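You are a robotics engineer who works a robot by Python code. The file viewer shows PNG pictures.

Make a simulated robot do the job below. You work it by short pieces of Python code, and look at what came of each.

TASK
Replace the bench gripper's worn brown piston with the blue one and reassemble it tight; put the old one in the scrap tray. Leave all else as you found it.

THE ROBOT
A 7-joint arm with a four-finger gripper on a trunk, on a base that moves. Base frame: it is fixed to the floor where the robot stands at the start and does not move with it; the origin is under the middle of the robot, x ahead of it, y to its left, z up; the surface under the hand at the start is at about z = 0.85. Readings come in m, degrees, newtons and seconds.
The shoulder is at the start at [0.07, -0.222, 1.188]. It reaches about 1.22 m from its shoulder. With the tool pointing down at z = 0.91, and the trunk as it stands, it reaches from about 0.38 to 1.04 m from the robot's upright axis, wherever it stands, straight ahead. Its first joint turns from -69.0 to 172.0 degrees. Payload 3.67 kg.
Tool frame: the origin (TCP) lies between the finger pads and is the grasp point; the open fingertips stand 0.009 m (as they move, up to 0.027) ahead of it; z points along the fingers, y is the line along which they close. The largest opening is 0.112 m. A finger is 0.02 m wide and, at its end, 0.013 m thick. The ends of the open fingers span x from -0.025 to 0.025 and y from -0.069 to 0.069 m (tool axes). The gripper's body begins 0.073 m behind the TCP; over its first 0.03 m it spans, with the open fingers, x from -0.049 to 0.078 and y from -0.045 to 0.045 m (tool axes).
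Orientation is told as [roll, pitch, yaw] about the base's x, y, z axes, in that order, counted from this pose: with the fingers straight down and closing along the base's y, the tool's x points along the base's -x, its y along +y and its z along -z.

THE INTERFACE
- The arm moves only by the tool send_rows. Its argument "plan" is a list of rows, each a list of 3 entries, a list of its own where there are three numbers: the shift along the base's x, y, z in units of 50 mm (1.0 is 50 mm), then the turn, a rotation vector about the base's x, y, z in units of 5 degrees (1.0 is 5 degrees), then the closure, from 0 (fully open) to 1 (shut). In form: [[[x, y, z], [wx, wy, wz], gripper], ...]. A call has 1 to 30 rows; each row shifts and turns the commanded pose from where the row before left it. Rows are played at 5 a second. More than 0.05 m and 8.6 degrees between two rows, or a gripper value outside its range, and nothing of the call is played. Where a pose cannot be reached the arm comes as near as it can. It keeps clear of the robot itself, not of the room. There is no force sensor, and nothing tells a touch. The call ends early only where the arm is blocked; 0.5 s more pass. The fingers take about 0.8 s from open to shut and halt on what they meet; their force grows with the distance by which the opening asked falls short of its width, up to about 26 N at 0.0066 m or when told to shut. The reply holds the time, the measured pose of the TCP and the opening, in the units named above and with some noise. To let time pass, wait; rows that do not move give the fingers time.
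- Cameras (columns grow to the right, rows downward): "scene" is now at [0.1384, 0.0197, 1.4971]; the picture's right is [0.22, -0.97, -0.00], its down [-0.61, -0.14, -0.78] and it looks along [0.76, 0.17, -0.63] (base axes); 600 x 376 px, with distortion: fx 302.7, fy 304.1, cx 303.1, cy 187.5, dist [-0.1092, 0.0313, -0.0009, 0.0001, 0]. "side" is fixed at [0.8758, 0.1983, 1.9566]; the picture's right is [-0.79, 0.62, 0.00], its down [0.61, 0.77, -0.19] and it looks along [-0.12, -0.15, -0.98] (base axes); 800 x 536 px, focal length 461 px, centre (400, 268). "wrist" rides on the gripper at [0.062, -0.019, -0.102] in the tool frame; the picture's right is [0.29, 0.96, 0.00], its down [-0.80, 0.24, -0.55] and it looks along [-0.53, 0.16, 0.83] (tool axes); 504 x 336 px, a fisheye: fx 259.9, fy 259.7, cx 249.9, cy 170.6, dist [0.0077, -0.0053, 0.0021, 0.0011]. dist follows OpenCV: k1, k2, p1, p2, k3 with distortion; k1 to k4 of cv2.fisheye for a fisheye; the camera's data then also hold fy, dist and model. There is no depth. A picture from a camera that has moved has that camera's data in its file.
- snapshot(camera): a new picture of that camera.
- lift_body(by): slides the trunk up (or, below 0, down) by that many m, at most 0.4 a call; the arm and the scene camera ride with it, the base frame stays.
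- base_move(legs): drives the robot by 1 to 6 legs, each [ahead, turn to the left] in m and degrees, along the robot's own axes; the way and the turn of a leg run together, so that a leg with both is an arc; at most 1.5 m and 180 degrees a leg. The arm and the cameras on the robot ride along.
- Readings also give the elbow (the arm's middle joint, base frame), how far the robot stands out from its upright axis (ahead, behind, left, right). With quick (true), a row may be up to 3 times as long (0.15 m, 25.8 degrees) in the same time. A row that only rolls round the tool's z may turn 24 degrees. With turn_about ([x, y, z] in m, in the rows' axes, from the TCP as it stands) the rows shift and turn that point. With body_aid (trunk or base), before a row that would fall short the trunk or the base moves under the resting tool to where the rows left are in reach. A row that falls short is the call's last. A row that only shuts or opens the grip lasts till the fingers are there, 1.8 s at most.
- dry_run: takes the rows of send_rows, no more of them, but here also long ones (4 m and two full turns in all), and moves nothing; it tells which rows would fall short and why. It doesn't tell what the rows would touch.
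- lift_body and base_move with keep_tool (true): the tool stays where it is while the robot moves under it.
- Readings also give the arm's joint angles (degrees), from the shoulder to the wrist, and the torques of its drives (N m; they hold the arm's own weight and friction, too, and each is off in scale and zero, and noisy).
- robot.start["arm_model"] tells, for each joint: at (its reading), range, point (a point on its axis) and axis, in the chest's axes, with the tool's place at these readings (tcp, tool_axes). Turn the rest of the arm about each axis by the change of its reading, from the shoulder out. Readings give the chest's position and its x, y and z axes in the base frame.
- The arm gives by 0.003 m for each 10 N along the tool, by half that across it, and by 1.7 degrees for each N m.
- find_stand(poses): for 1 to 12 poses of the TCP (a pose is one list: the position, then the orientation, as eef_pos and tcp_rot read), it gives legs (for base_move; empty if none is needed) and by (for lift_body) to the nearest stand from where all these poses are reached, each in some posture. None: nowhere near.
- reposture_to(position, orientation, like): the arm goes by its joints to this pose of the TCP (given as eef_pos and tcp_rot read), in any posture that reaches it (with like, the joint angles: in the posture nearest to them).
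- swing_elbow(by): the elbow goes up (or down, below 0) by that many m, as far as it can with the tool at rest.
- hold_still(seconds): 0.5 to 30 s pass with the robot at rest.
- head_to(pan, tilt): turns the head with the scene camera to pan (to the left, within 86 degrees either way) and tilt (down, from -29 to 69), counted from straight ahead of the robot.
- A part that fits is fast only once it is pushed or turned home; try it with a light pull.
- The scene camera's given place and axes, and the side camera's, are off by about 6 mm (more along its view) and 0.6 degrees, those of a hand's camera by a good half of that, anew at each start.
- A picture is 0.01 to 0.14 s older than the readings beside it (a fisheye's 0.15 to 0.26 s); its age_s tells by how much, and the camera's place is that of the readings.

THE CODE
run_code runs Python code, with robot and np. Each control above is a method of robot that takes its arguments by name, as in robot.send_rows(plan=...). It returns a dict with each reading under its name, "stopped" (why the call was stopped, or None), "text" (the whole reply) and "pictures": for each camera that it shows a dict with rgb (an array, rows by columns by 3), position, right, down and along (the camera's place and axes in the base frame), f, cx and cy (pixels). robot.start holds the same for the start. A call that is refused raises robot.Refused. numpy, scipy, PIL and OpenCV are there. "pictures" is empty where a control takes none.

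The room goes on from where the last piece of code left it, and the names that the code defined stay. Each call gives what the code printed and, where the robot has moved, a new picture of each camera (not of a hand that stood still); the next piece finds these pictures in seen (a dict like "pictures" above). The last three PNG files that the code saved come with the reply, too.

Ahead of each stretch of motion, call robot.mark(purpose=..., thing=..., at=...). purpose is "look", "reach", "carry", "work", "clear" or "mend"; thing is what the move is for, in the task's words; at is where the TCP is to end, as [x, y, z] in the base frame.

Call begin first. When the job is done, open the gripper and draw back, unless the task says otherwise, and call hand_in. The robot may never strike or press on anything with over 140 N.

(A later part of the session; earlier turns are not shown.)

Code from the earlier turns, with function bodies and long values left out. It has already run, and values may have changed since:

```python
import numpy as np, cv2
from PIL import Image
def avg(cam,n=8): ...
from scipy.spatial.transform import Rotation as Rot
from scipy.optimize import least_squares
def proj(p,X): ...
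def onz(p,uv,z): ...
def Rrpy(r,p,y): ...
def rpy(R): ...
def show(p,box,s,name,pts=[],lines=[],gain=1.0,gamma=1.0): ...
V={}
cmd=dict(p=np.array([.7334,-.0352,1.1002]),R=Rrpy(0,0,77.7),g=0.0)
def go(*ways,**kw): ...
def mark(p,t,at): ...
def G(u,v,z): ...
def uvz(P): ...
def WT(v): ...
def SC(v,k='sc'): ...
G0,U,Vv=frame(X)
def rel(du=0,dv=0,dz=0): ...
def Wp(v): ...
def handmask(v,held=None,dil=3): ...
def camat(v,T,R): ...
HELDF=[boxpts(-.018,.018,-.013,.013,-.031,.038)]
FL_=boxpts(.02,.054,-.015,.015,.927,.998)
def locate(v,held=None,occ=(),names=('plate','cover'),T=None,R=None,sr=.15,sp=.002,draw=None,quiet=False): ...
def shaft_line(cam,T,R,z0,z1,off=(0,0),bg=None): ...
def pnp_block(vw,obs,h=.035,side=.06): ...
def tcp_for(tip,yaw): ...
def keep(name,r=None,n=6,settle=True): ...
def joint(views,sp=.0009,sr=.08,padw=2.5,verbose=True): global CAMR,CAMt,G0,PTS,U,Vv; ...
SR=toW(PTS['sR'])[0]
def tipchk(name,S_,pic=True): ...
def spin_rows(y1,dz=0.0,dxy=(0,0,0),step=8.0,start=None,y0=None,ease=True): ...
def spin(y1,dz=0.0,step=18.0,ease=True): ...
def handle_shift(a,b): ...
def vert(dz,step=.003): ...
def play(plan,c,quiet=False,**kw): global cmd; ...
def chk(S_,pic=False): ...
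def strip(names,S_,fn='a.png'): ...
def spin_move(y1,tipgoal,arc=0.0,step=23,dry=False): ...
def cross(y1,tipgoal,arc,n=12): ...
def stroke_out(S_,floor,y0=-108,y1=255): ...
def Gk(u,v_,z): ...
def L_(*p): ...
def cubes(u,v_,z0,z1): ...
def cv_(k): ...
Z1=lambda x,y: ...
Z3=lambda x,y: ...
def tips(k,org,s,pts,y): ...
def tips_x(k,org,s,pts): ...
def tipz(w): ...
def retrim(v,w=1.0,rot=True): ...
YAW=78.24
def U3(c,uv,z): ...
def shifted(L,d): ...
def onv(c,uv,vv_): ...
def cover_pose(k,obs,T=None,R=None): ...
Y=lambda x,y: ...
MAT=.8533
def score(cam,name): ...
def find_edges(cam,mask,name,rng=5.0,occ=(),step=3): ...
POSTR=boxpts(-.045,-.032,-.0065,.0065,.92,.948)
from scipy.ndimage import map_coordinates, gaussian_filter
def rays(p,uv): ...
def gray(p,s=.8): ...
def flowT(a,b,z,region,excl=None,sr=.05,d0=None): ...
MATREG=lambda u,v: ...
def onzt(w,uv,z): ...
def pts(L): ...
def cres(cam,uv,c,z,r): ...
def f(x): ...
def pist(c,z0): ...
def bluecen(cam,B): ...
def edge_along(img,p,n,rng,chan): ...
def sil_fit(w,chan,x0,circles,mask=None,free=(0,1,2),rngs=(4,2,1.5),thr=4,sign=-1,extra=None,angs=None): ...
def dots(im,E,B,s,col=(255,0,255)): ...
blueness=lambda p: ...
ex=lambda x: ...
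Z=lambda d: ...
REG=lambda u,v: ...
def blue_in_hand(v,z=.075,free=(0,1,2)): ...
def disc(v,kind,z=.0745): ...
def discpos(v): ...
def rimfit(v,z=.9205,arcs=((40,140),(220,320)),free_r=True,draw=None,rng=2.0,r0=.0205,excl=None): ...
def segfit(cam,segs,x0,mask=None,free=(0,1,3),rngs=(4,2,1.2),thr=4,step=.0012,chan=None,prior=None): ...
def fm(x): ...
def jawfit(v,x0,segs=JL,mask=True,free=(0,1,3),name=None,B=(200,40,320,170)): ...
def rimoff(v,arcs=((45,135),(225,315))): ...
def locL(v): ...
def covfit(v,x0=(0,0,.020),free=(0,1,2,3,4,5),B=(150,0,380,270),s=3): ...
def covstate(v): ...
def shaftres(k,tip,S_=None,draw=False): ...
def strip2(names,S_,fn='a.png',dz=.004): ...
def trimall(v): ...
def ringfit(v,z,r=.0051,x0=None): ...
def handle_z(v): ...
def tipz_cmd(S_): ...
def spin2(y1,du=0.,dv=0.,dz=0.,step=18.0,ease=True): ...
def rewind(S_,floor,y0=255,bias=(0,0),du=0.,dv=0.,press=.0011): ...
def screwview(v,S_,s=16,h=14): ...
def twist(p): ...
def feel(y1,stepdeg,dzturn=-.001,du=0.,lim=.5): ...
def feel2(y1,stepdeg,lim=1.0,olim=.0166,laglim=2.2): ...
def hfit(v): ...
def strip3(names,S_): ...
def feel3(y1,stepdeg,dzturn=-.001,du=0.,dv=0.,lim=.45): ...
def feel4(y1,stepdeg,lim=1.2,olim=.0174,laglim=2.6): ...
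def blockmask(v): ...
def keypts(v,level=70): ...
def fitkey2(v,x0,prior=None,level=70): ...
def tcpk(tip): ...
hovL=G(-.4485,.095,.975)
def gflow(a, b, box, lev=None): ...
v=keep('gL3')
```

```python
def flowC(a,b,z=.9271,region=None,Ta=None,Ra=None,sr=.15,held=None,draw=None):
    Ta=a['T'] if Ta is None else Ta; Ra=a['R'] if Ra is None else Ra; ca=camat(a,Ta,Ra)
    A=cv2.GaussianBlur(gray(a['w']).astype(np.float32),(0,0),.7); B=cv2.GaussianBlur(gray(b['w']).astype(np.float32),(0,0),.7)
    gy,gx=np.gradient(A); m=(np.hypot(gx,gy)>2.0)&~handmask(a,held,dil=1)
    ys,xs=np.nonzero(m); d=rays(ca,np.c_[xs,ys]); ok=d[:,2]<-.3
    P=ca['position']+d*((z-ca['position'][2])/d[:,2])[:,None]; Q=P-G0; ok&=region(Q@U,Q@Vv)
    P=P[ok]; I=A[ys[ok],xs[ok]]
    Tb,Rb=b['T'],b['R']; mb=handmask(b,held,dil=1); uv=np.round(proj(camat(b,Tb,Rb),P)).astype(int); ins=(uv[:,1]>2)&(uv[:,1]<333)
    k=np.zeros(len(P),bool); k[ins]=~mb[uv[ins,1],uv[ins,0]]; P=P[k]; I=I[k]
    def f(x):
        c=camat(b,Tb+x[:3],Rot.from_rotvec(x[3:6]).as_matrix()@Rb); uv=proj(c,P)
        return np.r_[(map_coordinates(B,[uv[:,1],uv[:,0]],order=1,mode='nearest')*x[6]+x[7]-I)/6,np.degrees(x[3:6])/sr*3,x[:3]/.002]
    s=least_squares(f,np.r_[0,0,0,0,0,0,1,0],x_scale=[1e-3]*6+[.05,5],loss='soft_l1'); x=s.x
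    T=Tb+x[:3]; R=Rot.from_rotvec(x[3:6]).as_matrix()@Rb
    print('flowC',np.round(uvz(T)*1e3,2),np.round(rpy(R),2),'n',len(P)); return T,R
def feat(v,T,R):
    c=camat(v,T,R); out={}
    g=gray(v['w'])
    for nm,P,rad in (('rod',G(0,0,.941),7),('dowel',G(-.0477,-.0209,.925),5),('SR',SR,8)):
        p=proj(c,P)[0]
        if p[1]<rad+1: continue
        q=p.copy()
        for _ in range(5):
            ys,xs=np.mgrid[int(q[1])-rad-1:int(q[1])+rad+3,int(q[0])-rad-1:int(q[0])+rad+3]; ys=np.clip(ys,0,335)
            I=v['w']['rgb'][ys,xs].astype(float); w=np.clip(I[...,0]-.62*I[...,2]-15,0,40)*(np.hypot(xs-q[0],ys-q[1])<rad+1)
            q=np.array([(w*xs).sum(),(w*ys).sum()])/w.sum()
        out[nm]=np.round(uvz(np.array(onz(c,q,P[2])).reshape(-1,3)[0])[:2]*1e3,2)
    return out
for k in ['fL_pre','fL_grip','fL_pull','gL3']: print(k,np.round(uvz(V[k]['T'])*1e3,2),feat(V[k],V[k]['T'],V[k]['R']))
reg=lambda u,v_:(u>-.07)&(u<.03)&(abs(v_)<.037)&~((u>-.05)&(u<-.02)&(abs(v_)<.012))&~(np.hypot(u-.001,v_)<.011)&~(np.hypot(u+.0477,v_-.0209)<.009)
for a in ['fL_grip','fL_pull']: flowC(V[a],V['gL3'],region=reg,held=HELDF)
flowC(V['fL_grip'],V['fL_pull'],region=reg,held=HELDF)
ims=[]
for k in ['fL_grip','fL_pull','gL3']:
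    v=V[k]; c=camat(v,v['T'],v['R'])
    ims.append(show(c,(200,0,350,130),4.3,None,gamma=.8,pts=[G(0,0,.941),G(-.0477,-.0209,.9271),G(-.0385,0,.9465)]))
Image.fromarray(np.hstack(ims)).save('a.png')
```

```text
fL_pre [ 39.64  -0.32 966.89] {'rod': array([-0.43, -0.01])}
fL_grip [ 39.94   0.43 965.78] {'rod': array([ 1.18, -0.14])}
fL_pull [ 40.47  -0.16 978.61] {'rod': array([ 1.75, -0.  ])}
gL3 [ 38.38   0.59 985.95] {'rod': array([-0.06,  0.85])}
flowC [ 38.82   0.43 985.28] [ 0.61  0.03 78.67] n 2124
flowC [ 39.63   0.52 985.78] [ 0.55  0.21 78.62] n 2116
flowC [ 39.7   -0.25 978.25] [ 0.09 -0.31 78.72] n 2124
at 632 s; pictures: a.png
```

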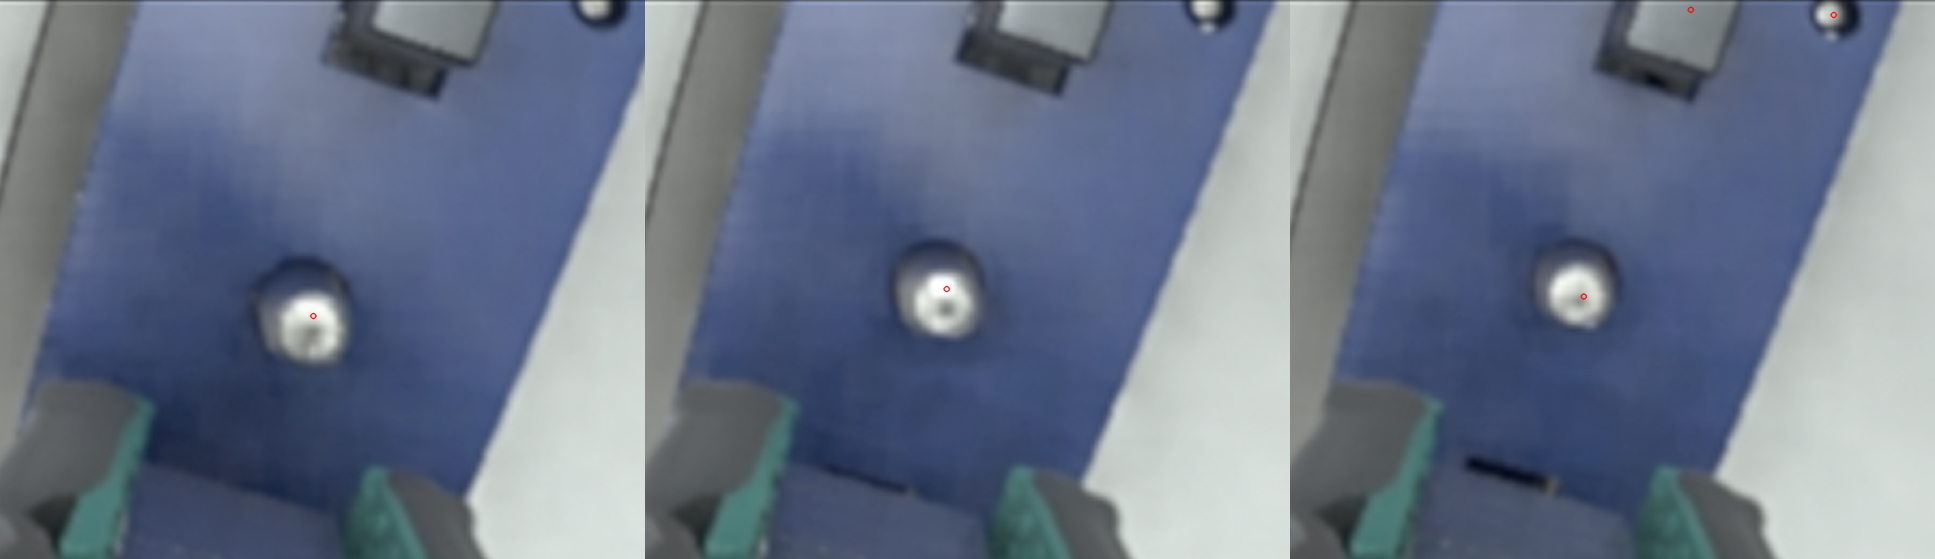

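```python
v=V['gL3']; Tn=G(.0390,.00048,.9855)   # in the frame of the removal pictures
dR=Rot.from_rotvec([-.42,-.32,0],degrees=True).as_matrix()
offL=cmd['p']-Tn
mark('work','left gripper finger',G(.0399,.0002,.9657))
go((G(.0398,.00015,.9835)+offL,dR@cmd['R'],None,.002),(G(.0398,.00015,.9765)+offL,None,None,.002),ease=False)
v=keep('gL4'); locate(v,HELDF,occ=(POSTR,)); print('cmd',np.round(uvz(cmd['p']-offL)*1e3,1),v['r']['tcp_rot'],v['r']['opening'],v['r']['joint torques'],V['gL3']['r']['joint torques'])
for a in ['fL_grip','fL_pull']: flowC(V[a],v,region=reg,held=HELDF)
print(gflow(V['gL3'],v,(222,135,290,200)))
Image.fromarray(np.hstack([show(WT(V[k]),(190,50,330,230),4.5,None,gamma=.85) for k in ['fL_pull','gL3','gL4']])).save('a.png')
```

```text
located uvz [ 41.17  -0.38 978.58] rpy [ 0.01  0.62 78.63] d(read) [ 1.  -0.2  0.3] sd [0.44 1.98 0.25] n {'plate': 33, 'cover': 58} med 0.04
cmd [ 39.8   0.1 976.5] [-0.4, 0.6, 78.5] 0.026 [37.8, 5.13, 4.37, -2.15, -0.27, -0.68, 0.04] [38.17, 5.34, 3.74, -2.45, -0.28, -0.58, -0.06]
flowC [ 39.69  -0.56 977.84] [-0.08  0.41 78.69] n 2118
flowC [ 40.5   -0.36 978.12] [ 0.01  0.54 78.59] n 2127
[ 0.082  0.043 -0.013]
at 634 s; pictures: scene, wrist, side, a.png
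```

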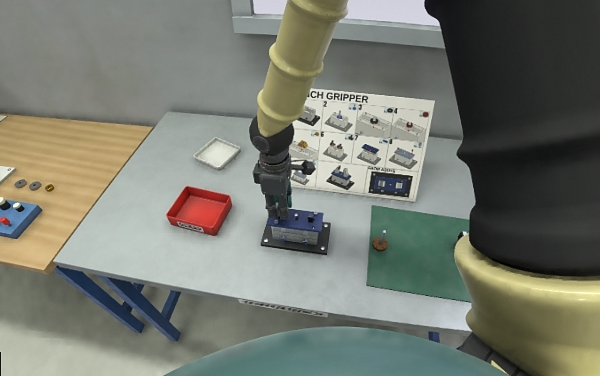

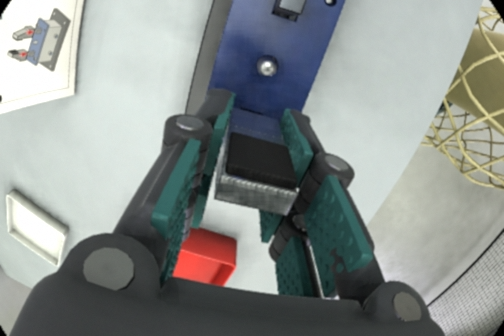

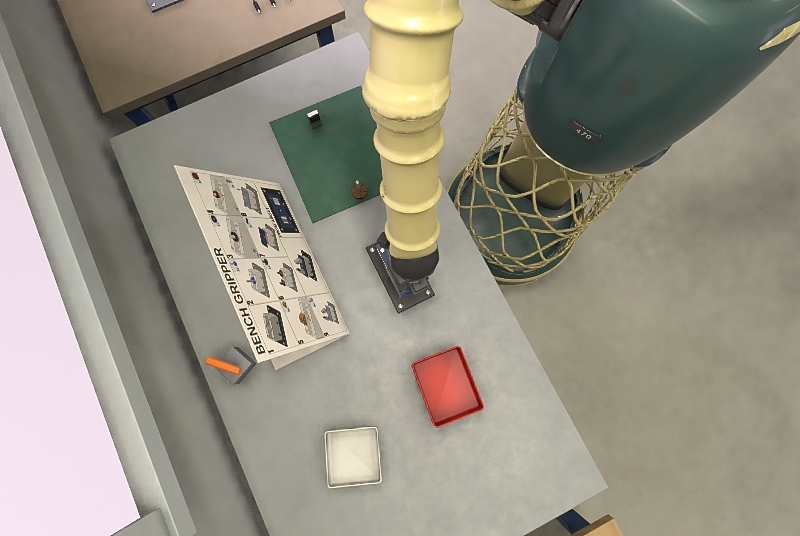

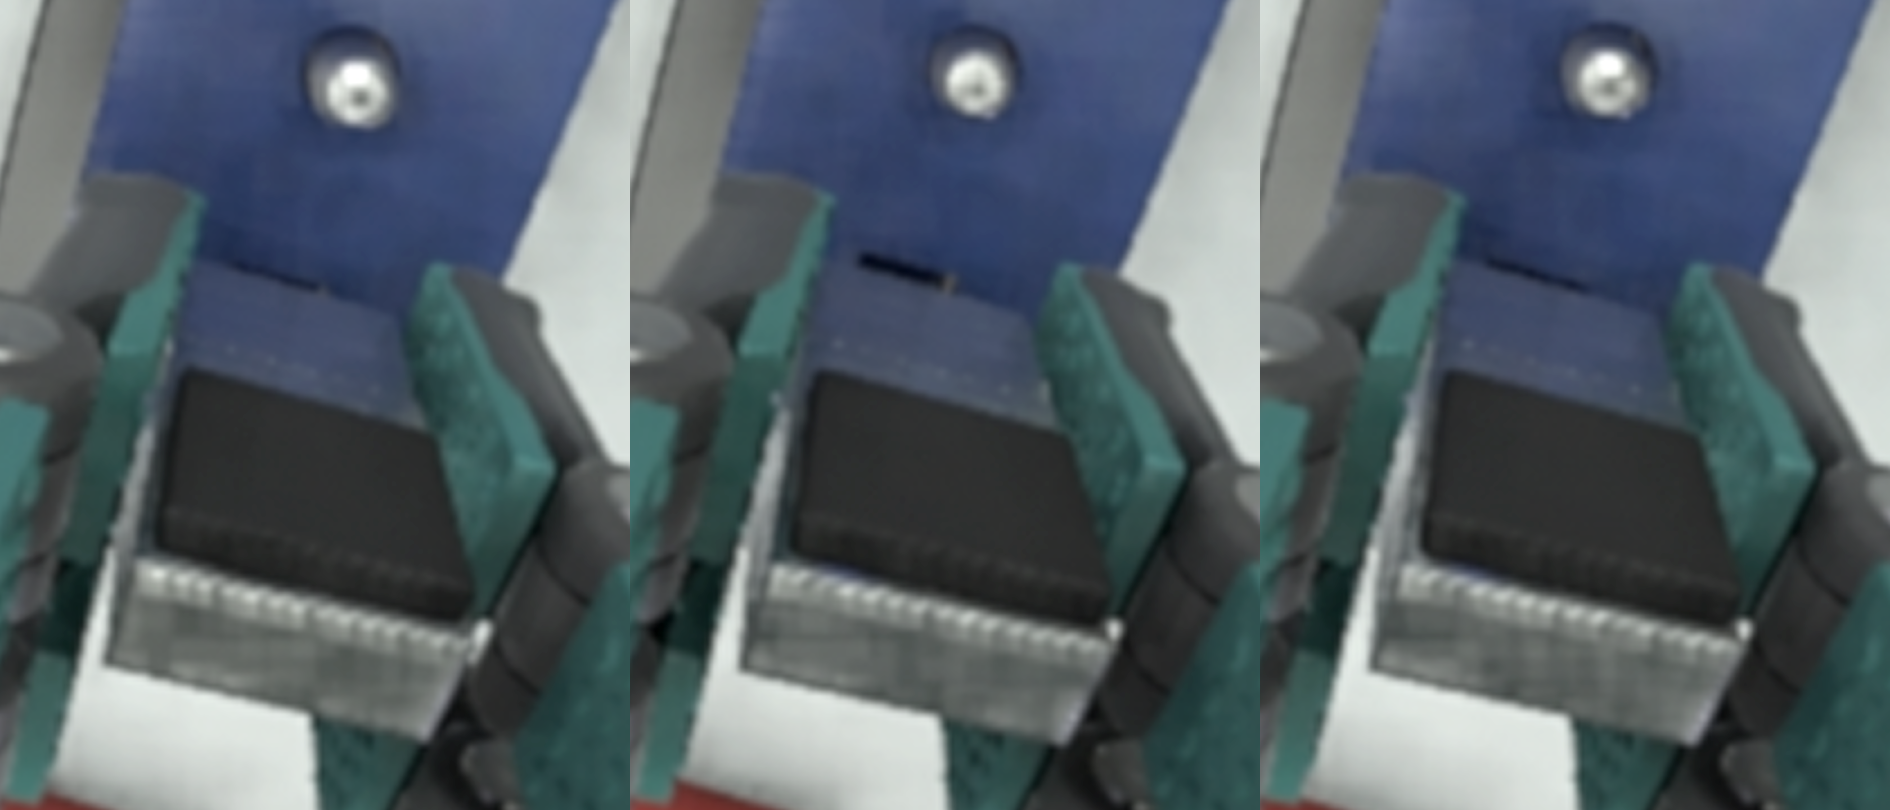

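```python
dR=Rot.from_rotvec(Vv*.6,degrees=True).as_matrix(); print(np.round(rpy(dR@cmd['R']),2),np.round(rpy(cmd['R']),2))
go((G(.0398,.0006,.972)+offL,dR@cmd['R'],None,.0025),(G(.0398,.0006,.9600)+offL,None,None,.0025),ease=False)
v=keep('gL5'); locate(v,HELDF,occ=(POSTR,)); print('cmd',np.round(uvz(cmd['p']-offL)*1e3,1),v['r']['tcp_rot'],v['r']['opening'],v['r']['joint torques'],V['gL4']['r']['joint torques'])
for a in ['fL_grip']: flowC(V[a],v,region=reg,held=HELDF)
print(gflow(V['gL3'],v,(222,135,290,200)),gflow(V['fL_grip'],v,(222,135,290,200)))
Image.fromarray(np.hstack([show(WT(V[k]),(190,50,330,230),4.5,None,gamma=.85) for k in ['fL_grip','gL4','gL5']])).save('a.png')
```

```text
[-0.4  -0.25 78.24] [-0.4   0.35 78.24]
located uvz [ 39.8   -0.04 965.  ] rpy [ 0.27 -0.03 78.62] d(read) [-0.2  0.  -0.2] sd [0.43 1.96 0.23] n {'plate': 34, 'cover': 58} med 0.04
cmd [ 39.8   0.6 960. ] [0.0, 0.1, 78.5] 0.026 [32.25, 7.35, 2.82, 0.11, -0.36, -0.6, -0.15] [37.8, 5.13, 4.37, -2.15, -0.27, -0.68, 0.04]
flowC [ 40.55   0.05 965.05] [ 0.27 -0.02 78.65] n 2117
[ 0.062 -0.158 -0.022] [ 0.798  0.681 -0.027]
at 637 s; pictures: scene, wrist, side, a.png
```

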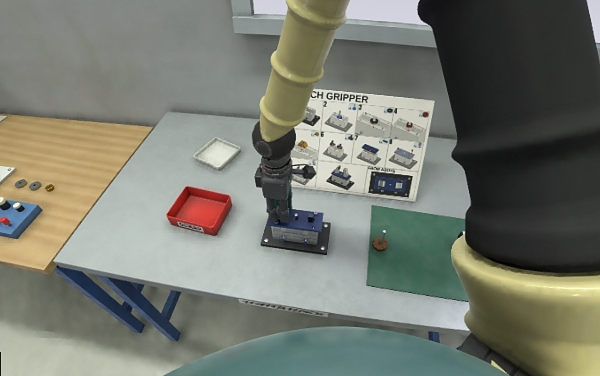

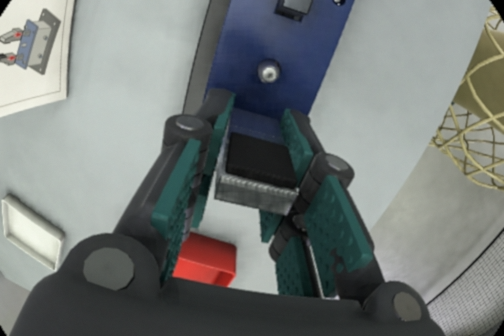

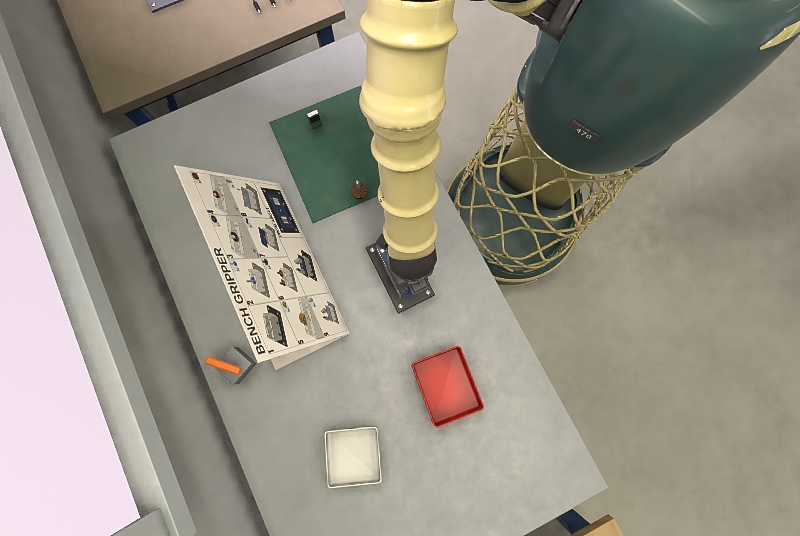

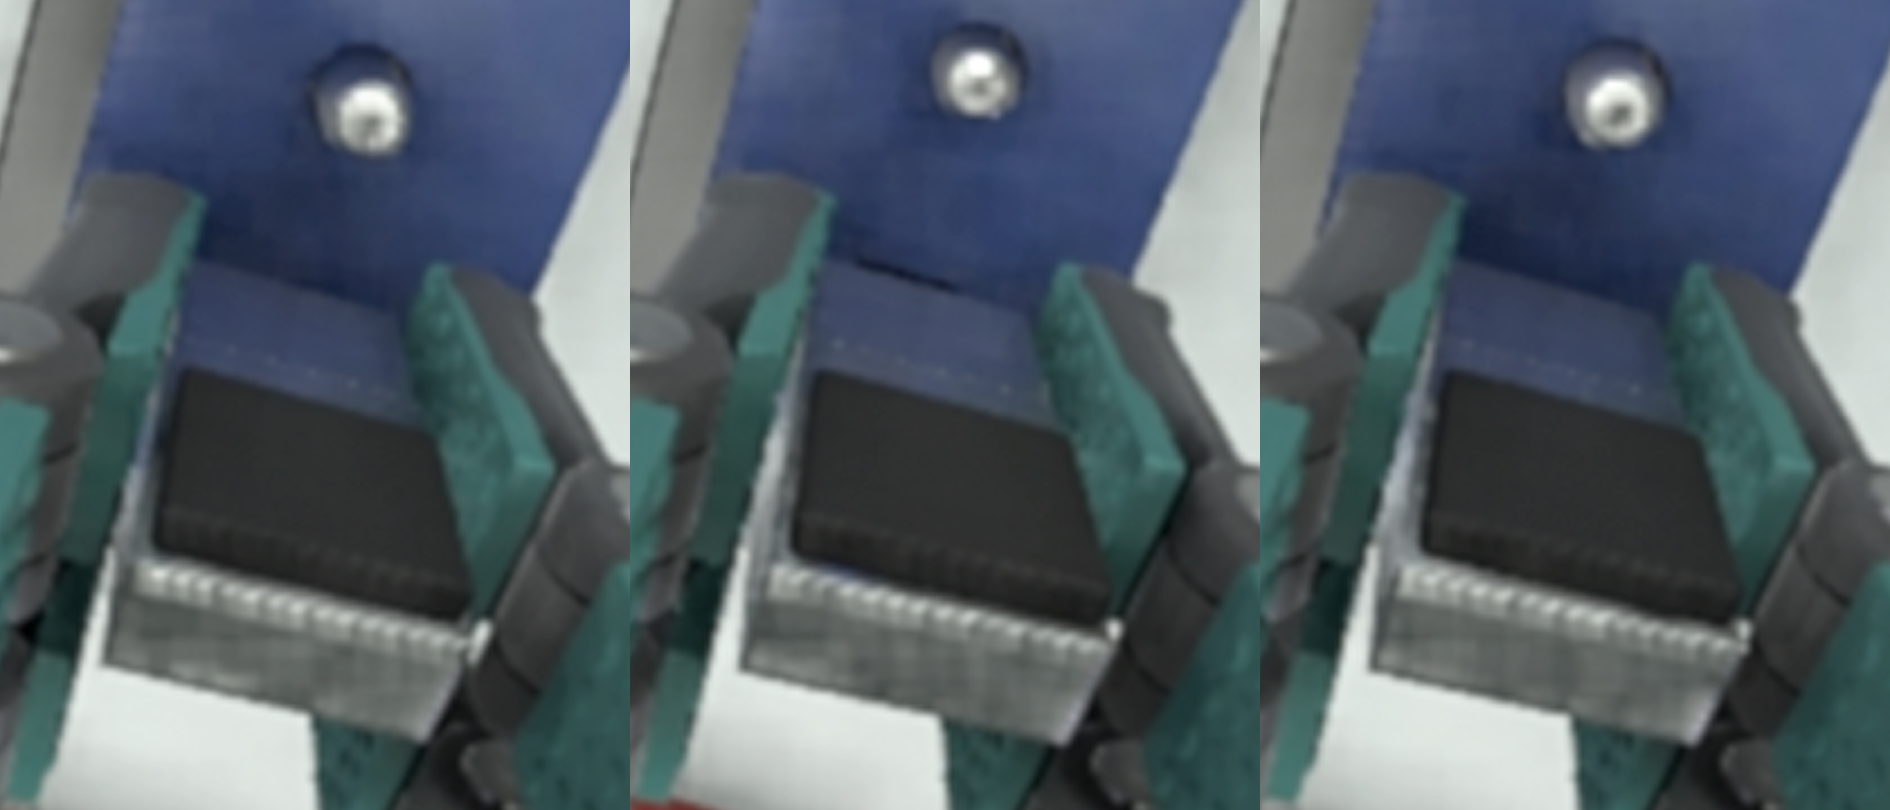

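```python
go((rel(dz=.0056),None,None,.002),ease=False)
v=keep('gL6'); locate(v,HELDF,occ=(POSTR,)); print('cmd',np.round(uvz(cmd['p']-offL)*1e3,1),v['r']['tcp_rot'],v['r']['opening'],v['r']['joint torques'],V['gL4']['r']['joint torques'])
T5,R5=flowC(V['fL_grip'],V['gL5'],region=reg,held=HELDF); flowC(V['gL5'],v,region=reg,held=HELDF,Ta=T5,Ra=R5)
print(gflow(V['gL5'],v,(222,135,290,200)))
for k in ['fL_pre','fL_grip','fL_pull']: print(k,V[k]['r']['joint torques'])
```

```text
located uvz [ 40.34  -0.01 965.43] rpy [ 0.32 -0.02 78.63] d(read) [-0.1  0.  -0.2] sd [0.43 1.96 0.22] n {'plate': 34, 'cover': 59} med 0.05
cmd [ 39.8   0.6 965.6] [0.0, 0.1, 78.6] 0.026 [39.56, 5.58, 3.59, -1.62, -0.23, -1.0, -0.12] [37.8, 5.13, 4.37, -2.15, -0.27, -0.68, 0.04]
flowC [ 40.55   0.05 965.05] [ 0.27 -0.02 78.65] n 2117
flowC [ 40.7    0.11 965.65] [ 0.33 -0.08 78.65] n 2028
[-0.004 -0.008  0.002]
fL_pre [38.55, 4.95, 3.94, -1.22, -0.55, -0.57, -0.13]
fL_grip [37.62, 6.2, 4.01, -0.91, -0.3, -0.74, -0.16]
fL_pull [37.09, 5.84, 3.31, -1.85, -0.29, -0.5, 0.1]
at 638 s; pictures: scene, wrist, side
```

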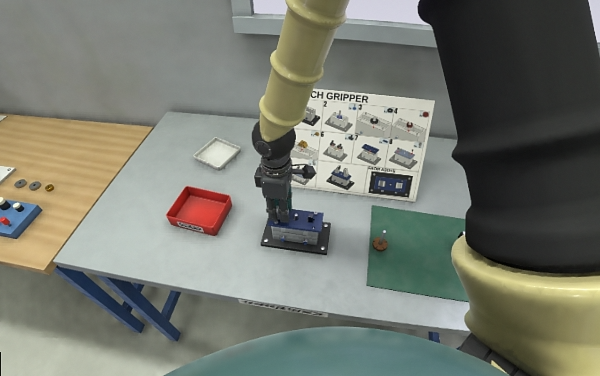

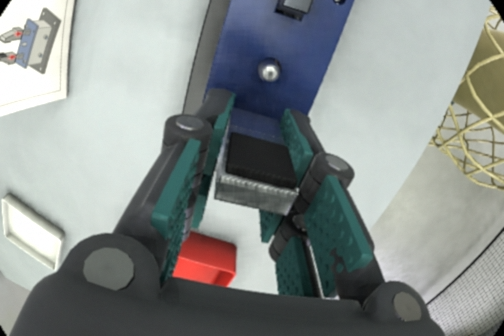

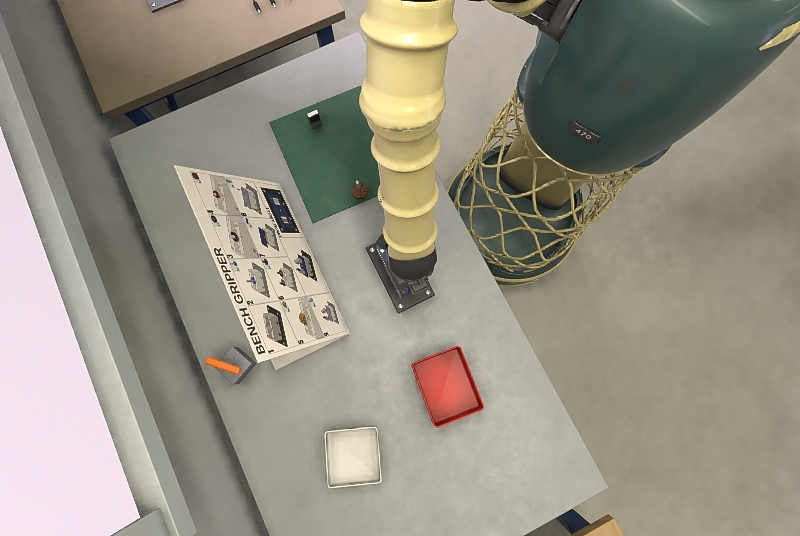

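```python
go((rel(dz=.0011),None,None,.002),ease=False)
v=keep('gL7'); locate(v,HELDF,occ=(POSTR,)); print('cmd',np.round(uvz(cmd['p']-offL)*1e3,1),v['r']['tcp_rot'],v['r']['opening'],v['r']['joint torques'])
flowC(V['gL5'],v,region=reg,held=HELDF,Ta=T5,Ra=R5)
print(gflow(V['gL5'],v,(222,135,290,200)))
```

```text
located uvz [ 40.82   0.15 965.39] rpy [ 0.52  0.08 78.63] d(read) [ 1.2 -0.2 -0.5] sd [0.43 1.99 0.23] n {'plate': 35, 'cover': 59} med 0.06
cmd [ 39.8   0.6 966.7] [0.1, 0.2, 78.6] 0.026 [42.56, 6.67, 4.06, -3.93, -0.2, -0.62, -0.05]
flowC [ 40.88   0.16 965.42] [ 0.53  0.01 78.69] n 2027
[-0.004 -0.009  0.003]
at 639 s; pictures: scene, wrist, side
```

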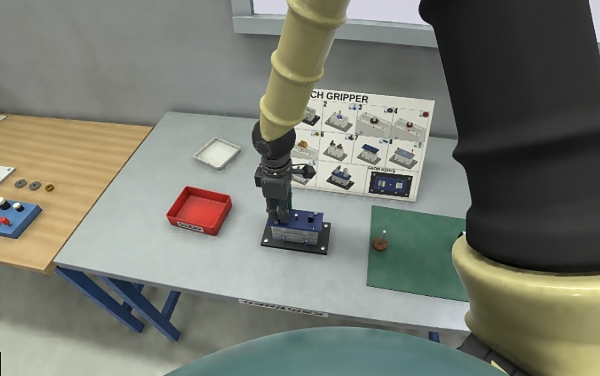

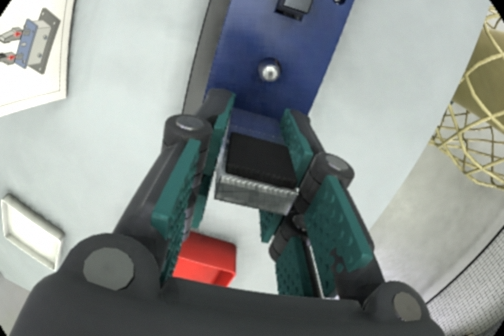

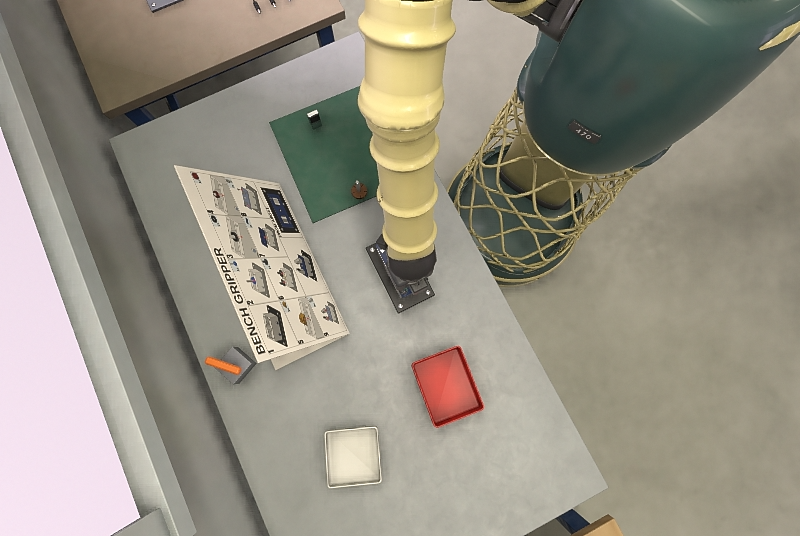

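```python
mark('clear','left gripper finger',G(.02,0,1.0))
go((rel(dz=-.0026),None,None,.003),(None,None,.55),ease=False)
go((rel(-.003,0,.016),None,None,.01),(G(.015,0,1.005),None,None,.02))
v=keep('gL8',robot.hold_still(seconds=.5) if False else None) if False else None
w=avg('wrist',3); Image.fromarray(w['rgb']).save('b.png')
mark('reach','right gripper finger',G(-.4486,.0201,.8875))
go((G(-.2,.01,1.005),YAW,None,.04),(G(-.42,.0195,.975),None,None,.04),(G(-.4472,.0203,.955),None,None,.025))
v=keep('gR0'); print(np.round(uvz(np.array(v['r']['eef_pos']))*1e3,1),v['r']['tcp_rot'],v['r']['opening'],v['r']['joint angles'])
x=flowT(V['fR_left'],v,MAT,lambda u,v_:(u<-.3)&(u>-.62)&(v_>-.2)&(v_<.17),excl=(215,60,290,170))
Image.fromarray(np.hstack([show(WT(V[k]),(170,30,380,200),4.5,None,gamma=.85) for k in ['fR_left','gR0']])).save('a.png')
Image.fromarray(np.hstack([show(SC(V['fR_pre']),(255,175,340,260),10,None),show(SC(V['gR0']),(255,175,340,260),10,None)])).save('c.png')
```

```text
[-447.    19.4  955.3] [0.2, 0.3, 78.6] 0.0507 [161.9, 38.0, -41.0, 133.1, -63.1, -15.8, -51.0]
moved uvz mm [-1.41 -0.25 -8.86] asked [  1.37   0.17 -10.  ] rot [-0.1   0.54  0.56] n 4602 res 0.34
at 645 s; pictures: scene, wrist, side, b.png, a.png, c.png
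```

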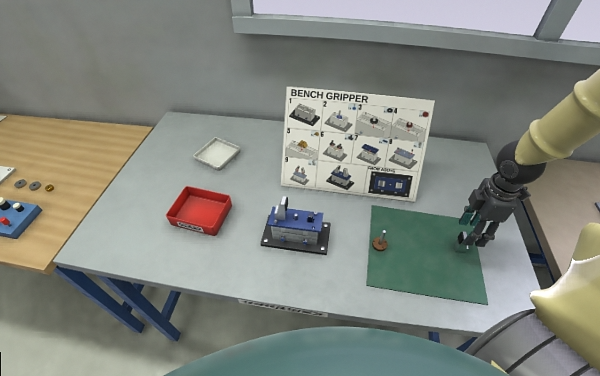

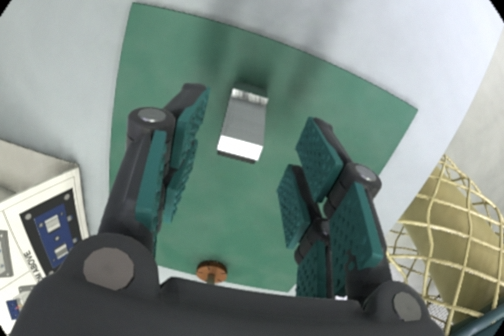

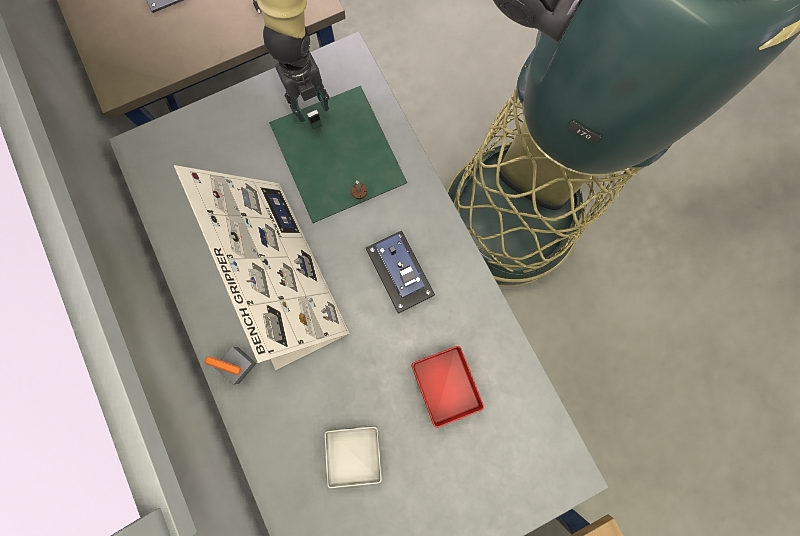

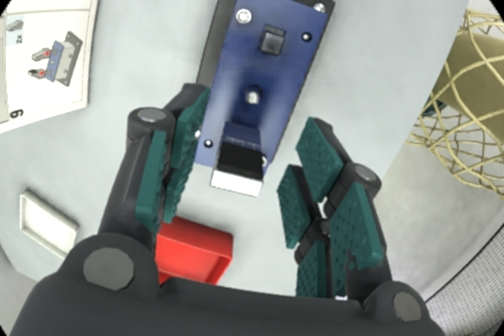

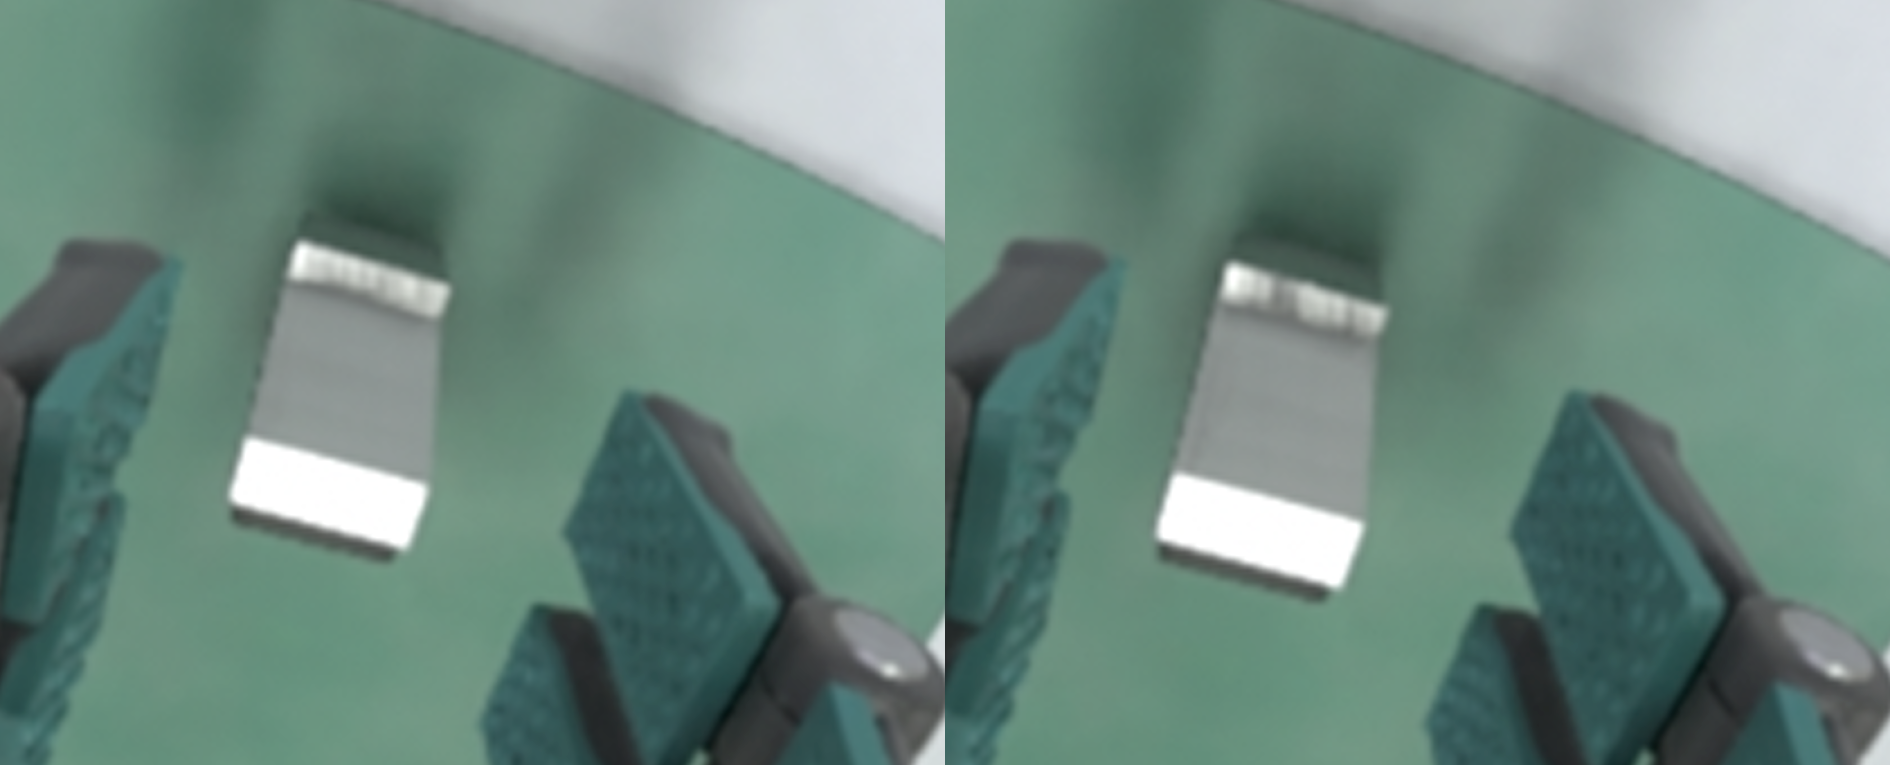

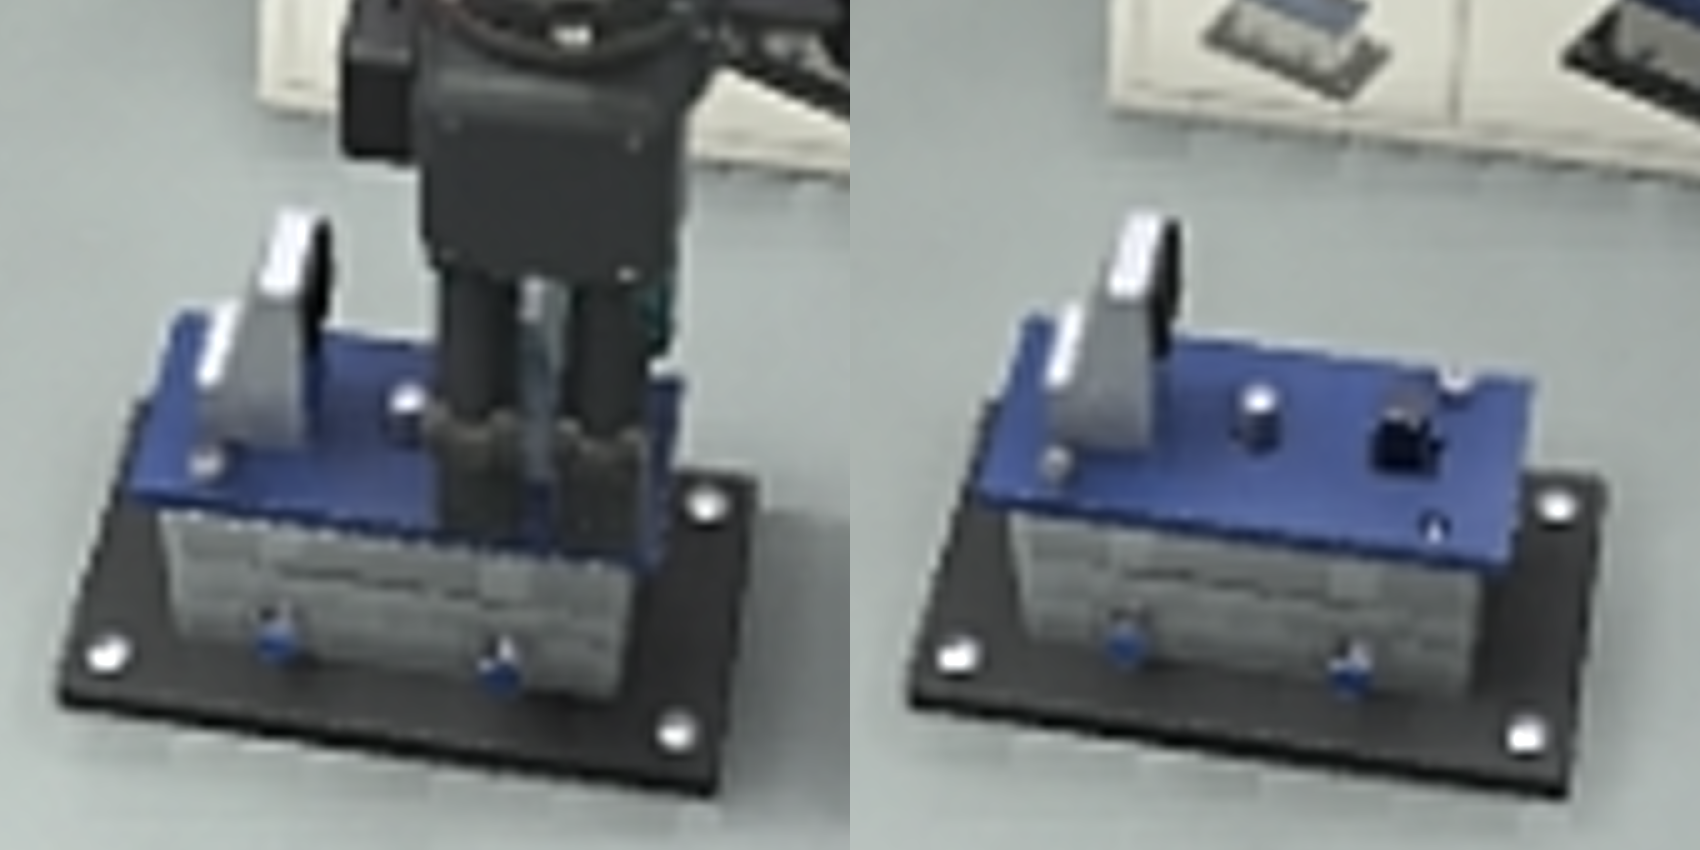

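```python
dR=Rot.from_rotvec([.08,-.45,-.5],degrees=True).as_matrix()
go((rel(.0010,.0003,-.03),dR@cmd['R'],None,.02),(rel(.0010,.0003,-.0685),None,None,.016))
v=keep('gR1'); print(np.round(uvz(np.array(v['r']['eef_pos']))*1e3,1),v['r']['tcp_rot'],v['r']['opening'])
v2=dict(v); v2['cmd']=dict(v['cmd']); v2['cmd']['R']=V['fR_rel']['cmd']['R']
x=flowT(V['fR_rel'],v2,MAT,lambda u,v_:(u<-.3)&(u>-.62)&(v_>-.2)&(v_<.17),excl=(195,95,300,260))
print(gflow(V['fR_rel'],v,(215,195,285,240)),gflow(V['fR_rel'],v,(225,115,285,150)))
Image.fromarray(np.hstack([show(WT(V[k]),(190,90,330,260),6,None,gamma=.85) for k in ['fR_rel','gR1']])).save('a.png')
```

```text
[-447.6   21.4  886.3] [-0.2, 0.1, 78.2] 0.0507
moved uvz mm [-1.51 -0.29  1.41] asked [2.37 0.47 0.  ] rot [ 0.61 -0.51 -0.02] n 6559 res 0.38
[-0.025  0.001 -0.009] [-0.063  1.491 -0.014]
at 647 s; pictures: scene, wrist, side, a.png
```

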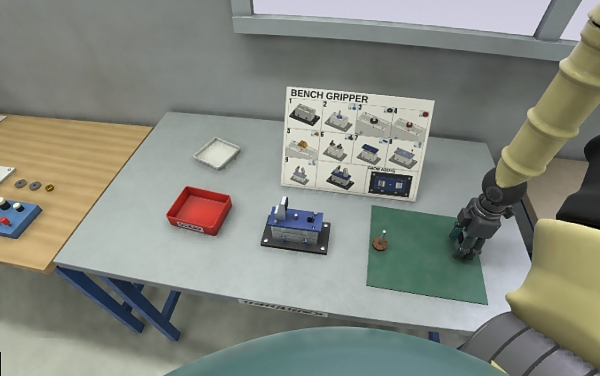

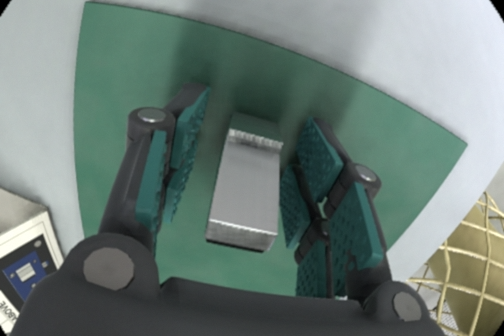

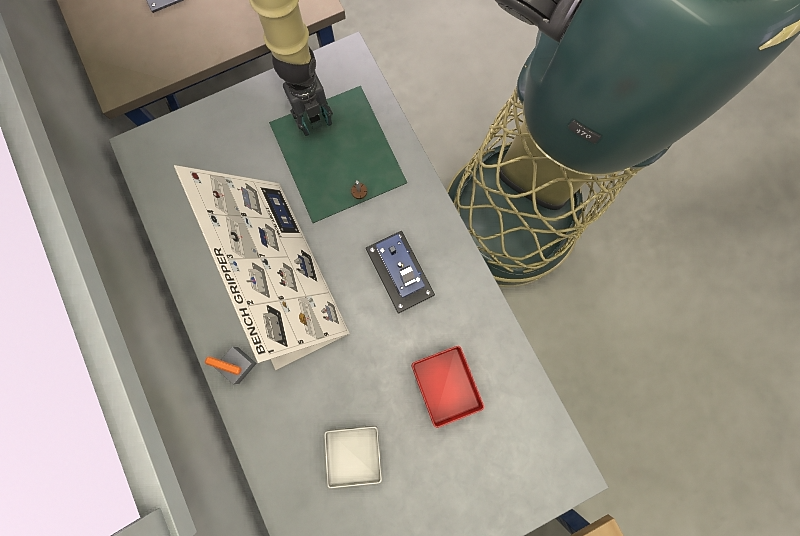

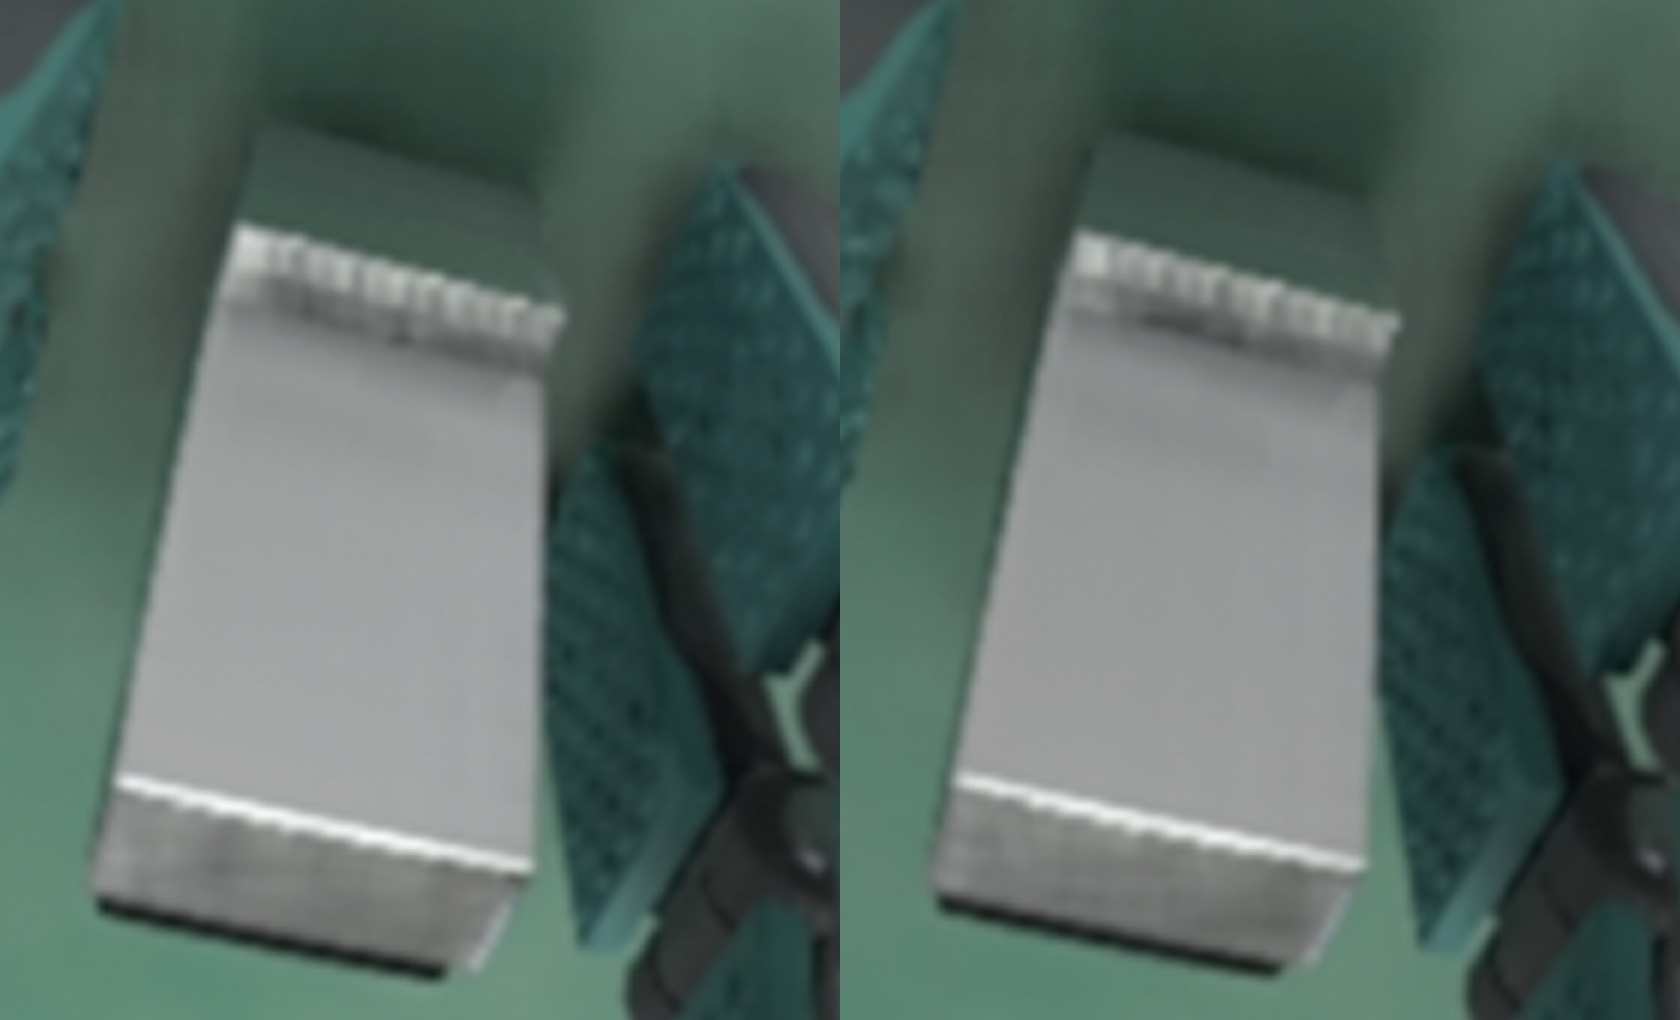

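```python
go((rel(.0012,.0002,-.0012),None,.62),(None,None,1.0),ease=False)
v=keep('gR2'); print(v['r']['opening'])
assert .023<v['r']['opening']<.028
mark('carry','right gripper finger',G(-.037,-.0004,.9655))
Rw=Rot.from_rotvec(Vv*.3-U*.2,degrees=True).as_matrix()@Rrpy(0,0,YAW)
go((rel(dz=.02),None,None,.012),(G(-.41,.018,.96),None,None),(G(-.25,.008,.995),Rw,None,.04),(G(-.06,0,.997),None,None,.035),(G(-.0362,-.0003,.9872),None,None,.012))
v=keep('gR3'); locate(v,HELDF,occ=(FL_,)); print('cmd',np.round(uvz(cmd['p'])*1e3,1),v['r']['tcp_rot'],v['r']['opening'],v['r']['joint torques'])
for k in ['fR_grip','fR_pull']: locate(V[k],HELDF,occ=(FL_,))
for k in ['fR_grip','fR_pull']: print(k,gflow(V[k],v,(215,205,280,245)),gflow(V[k],v,(230,120,280,150)))
Image.fromarray(np.hstack([show(WT(V[k]),(190,20,330,260),4.5,None,gamma=.85) for k in ['fR_grip','fR_pull','gR3']])).save('a.png')
```

```text
0.0258
located uvz [-38.08  -0.15 986.96] rpy [ 0.24 -0.13 78.58] d(read) [ 1.4 -0.3 -0.4] sd [0.3  0.18 0.38] n {'plate': 67, 'cover': 33} med 0.06
cmd [-36.2  -0.3 987.2] [-0.1, 0.0, 78.7] 0.0258 [35.26, 3.73, 3.97, -1.38, -0.32, -0.74, 0.16]
located uvz [-36.54  -0.66 965.25] rpy [-0.09  0.1  78.54] d(read) [ 0.6 -0.4  0.4] sd [0.2  0.12 0.32] n {'plate': 67, 'cover': 36} med 0.06
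located uvz [-37.63  -0.07 976.54] rpy [-0.12 -0.01 78.54] d(read) [-0.2 -1.1 -1.3] sd [0.22 0.15 0.34] n {'plate': 70, 'cover': 34} med 0.07
fR_grip [ 0.342  2.361 -0.016] [0.082 0.117 0.072]
fR_pull [-0.193  2.005  0.005] [0.017 0.231 0.037]
at 653 s; pictures: scene, wrist, side, a.png
```

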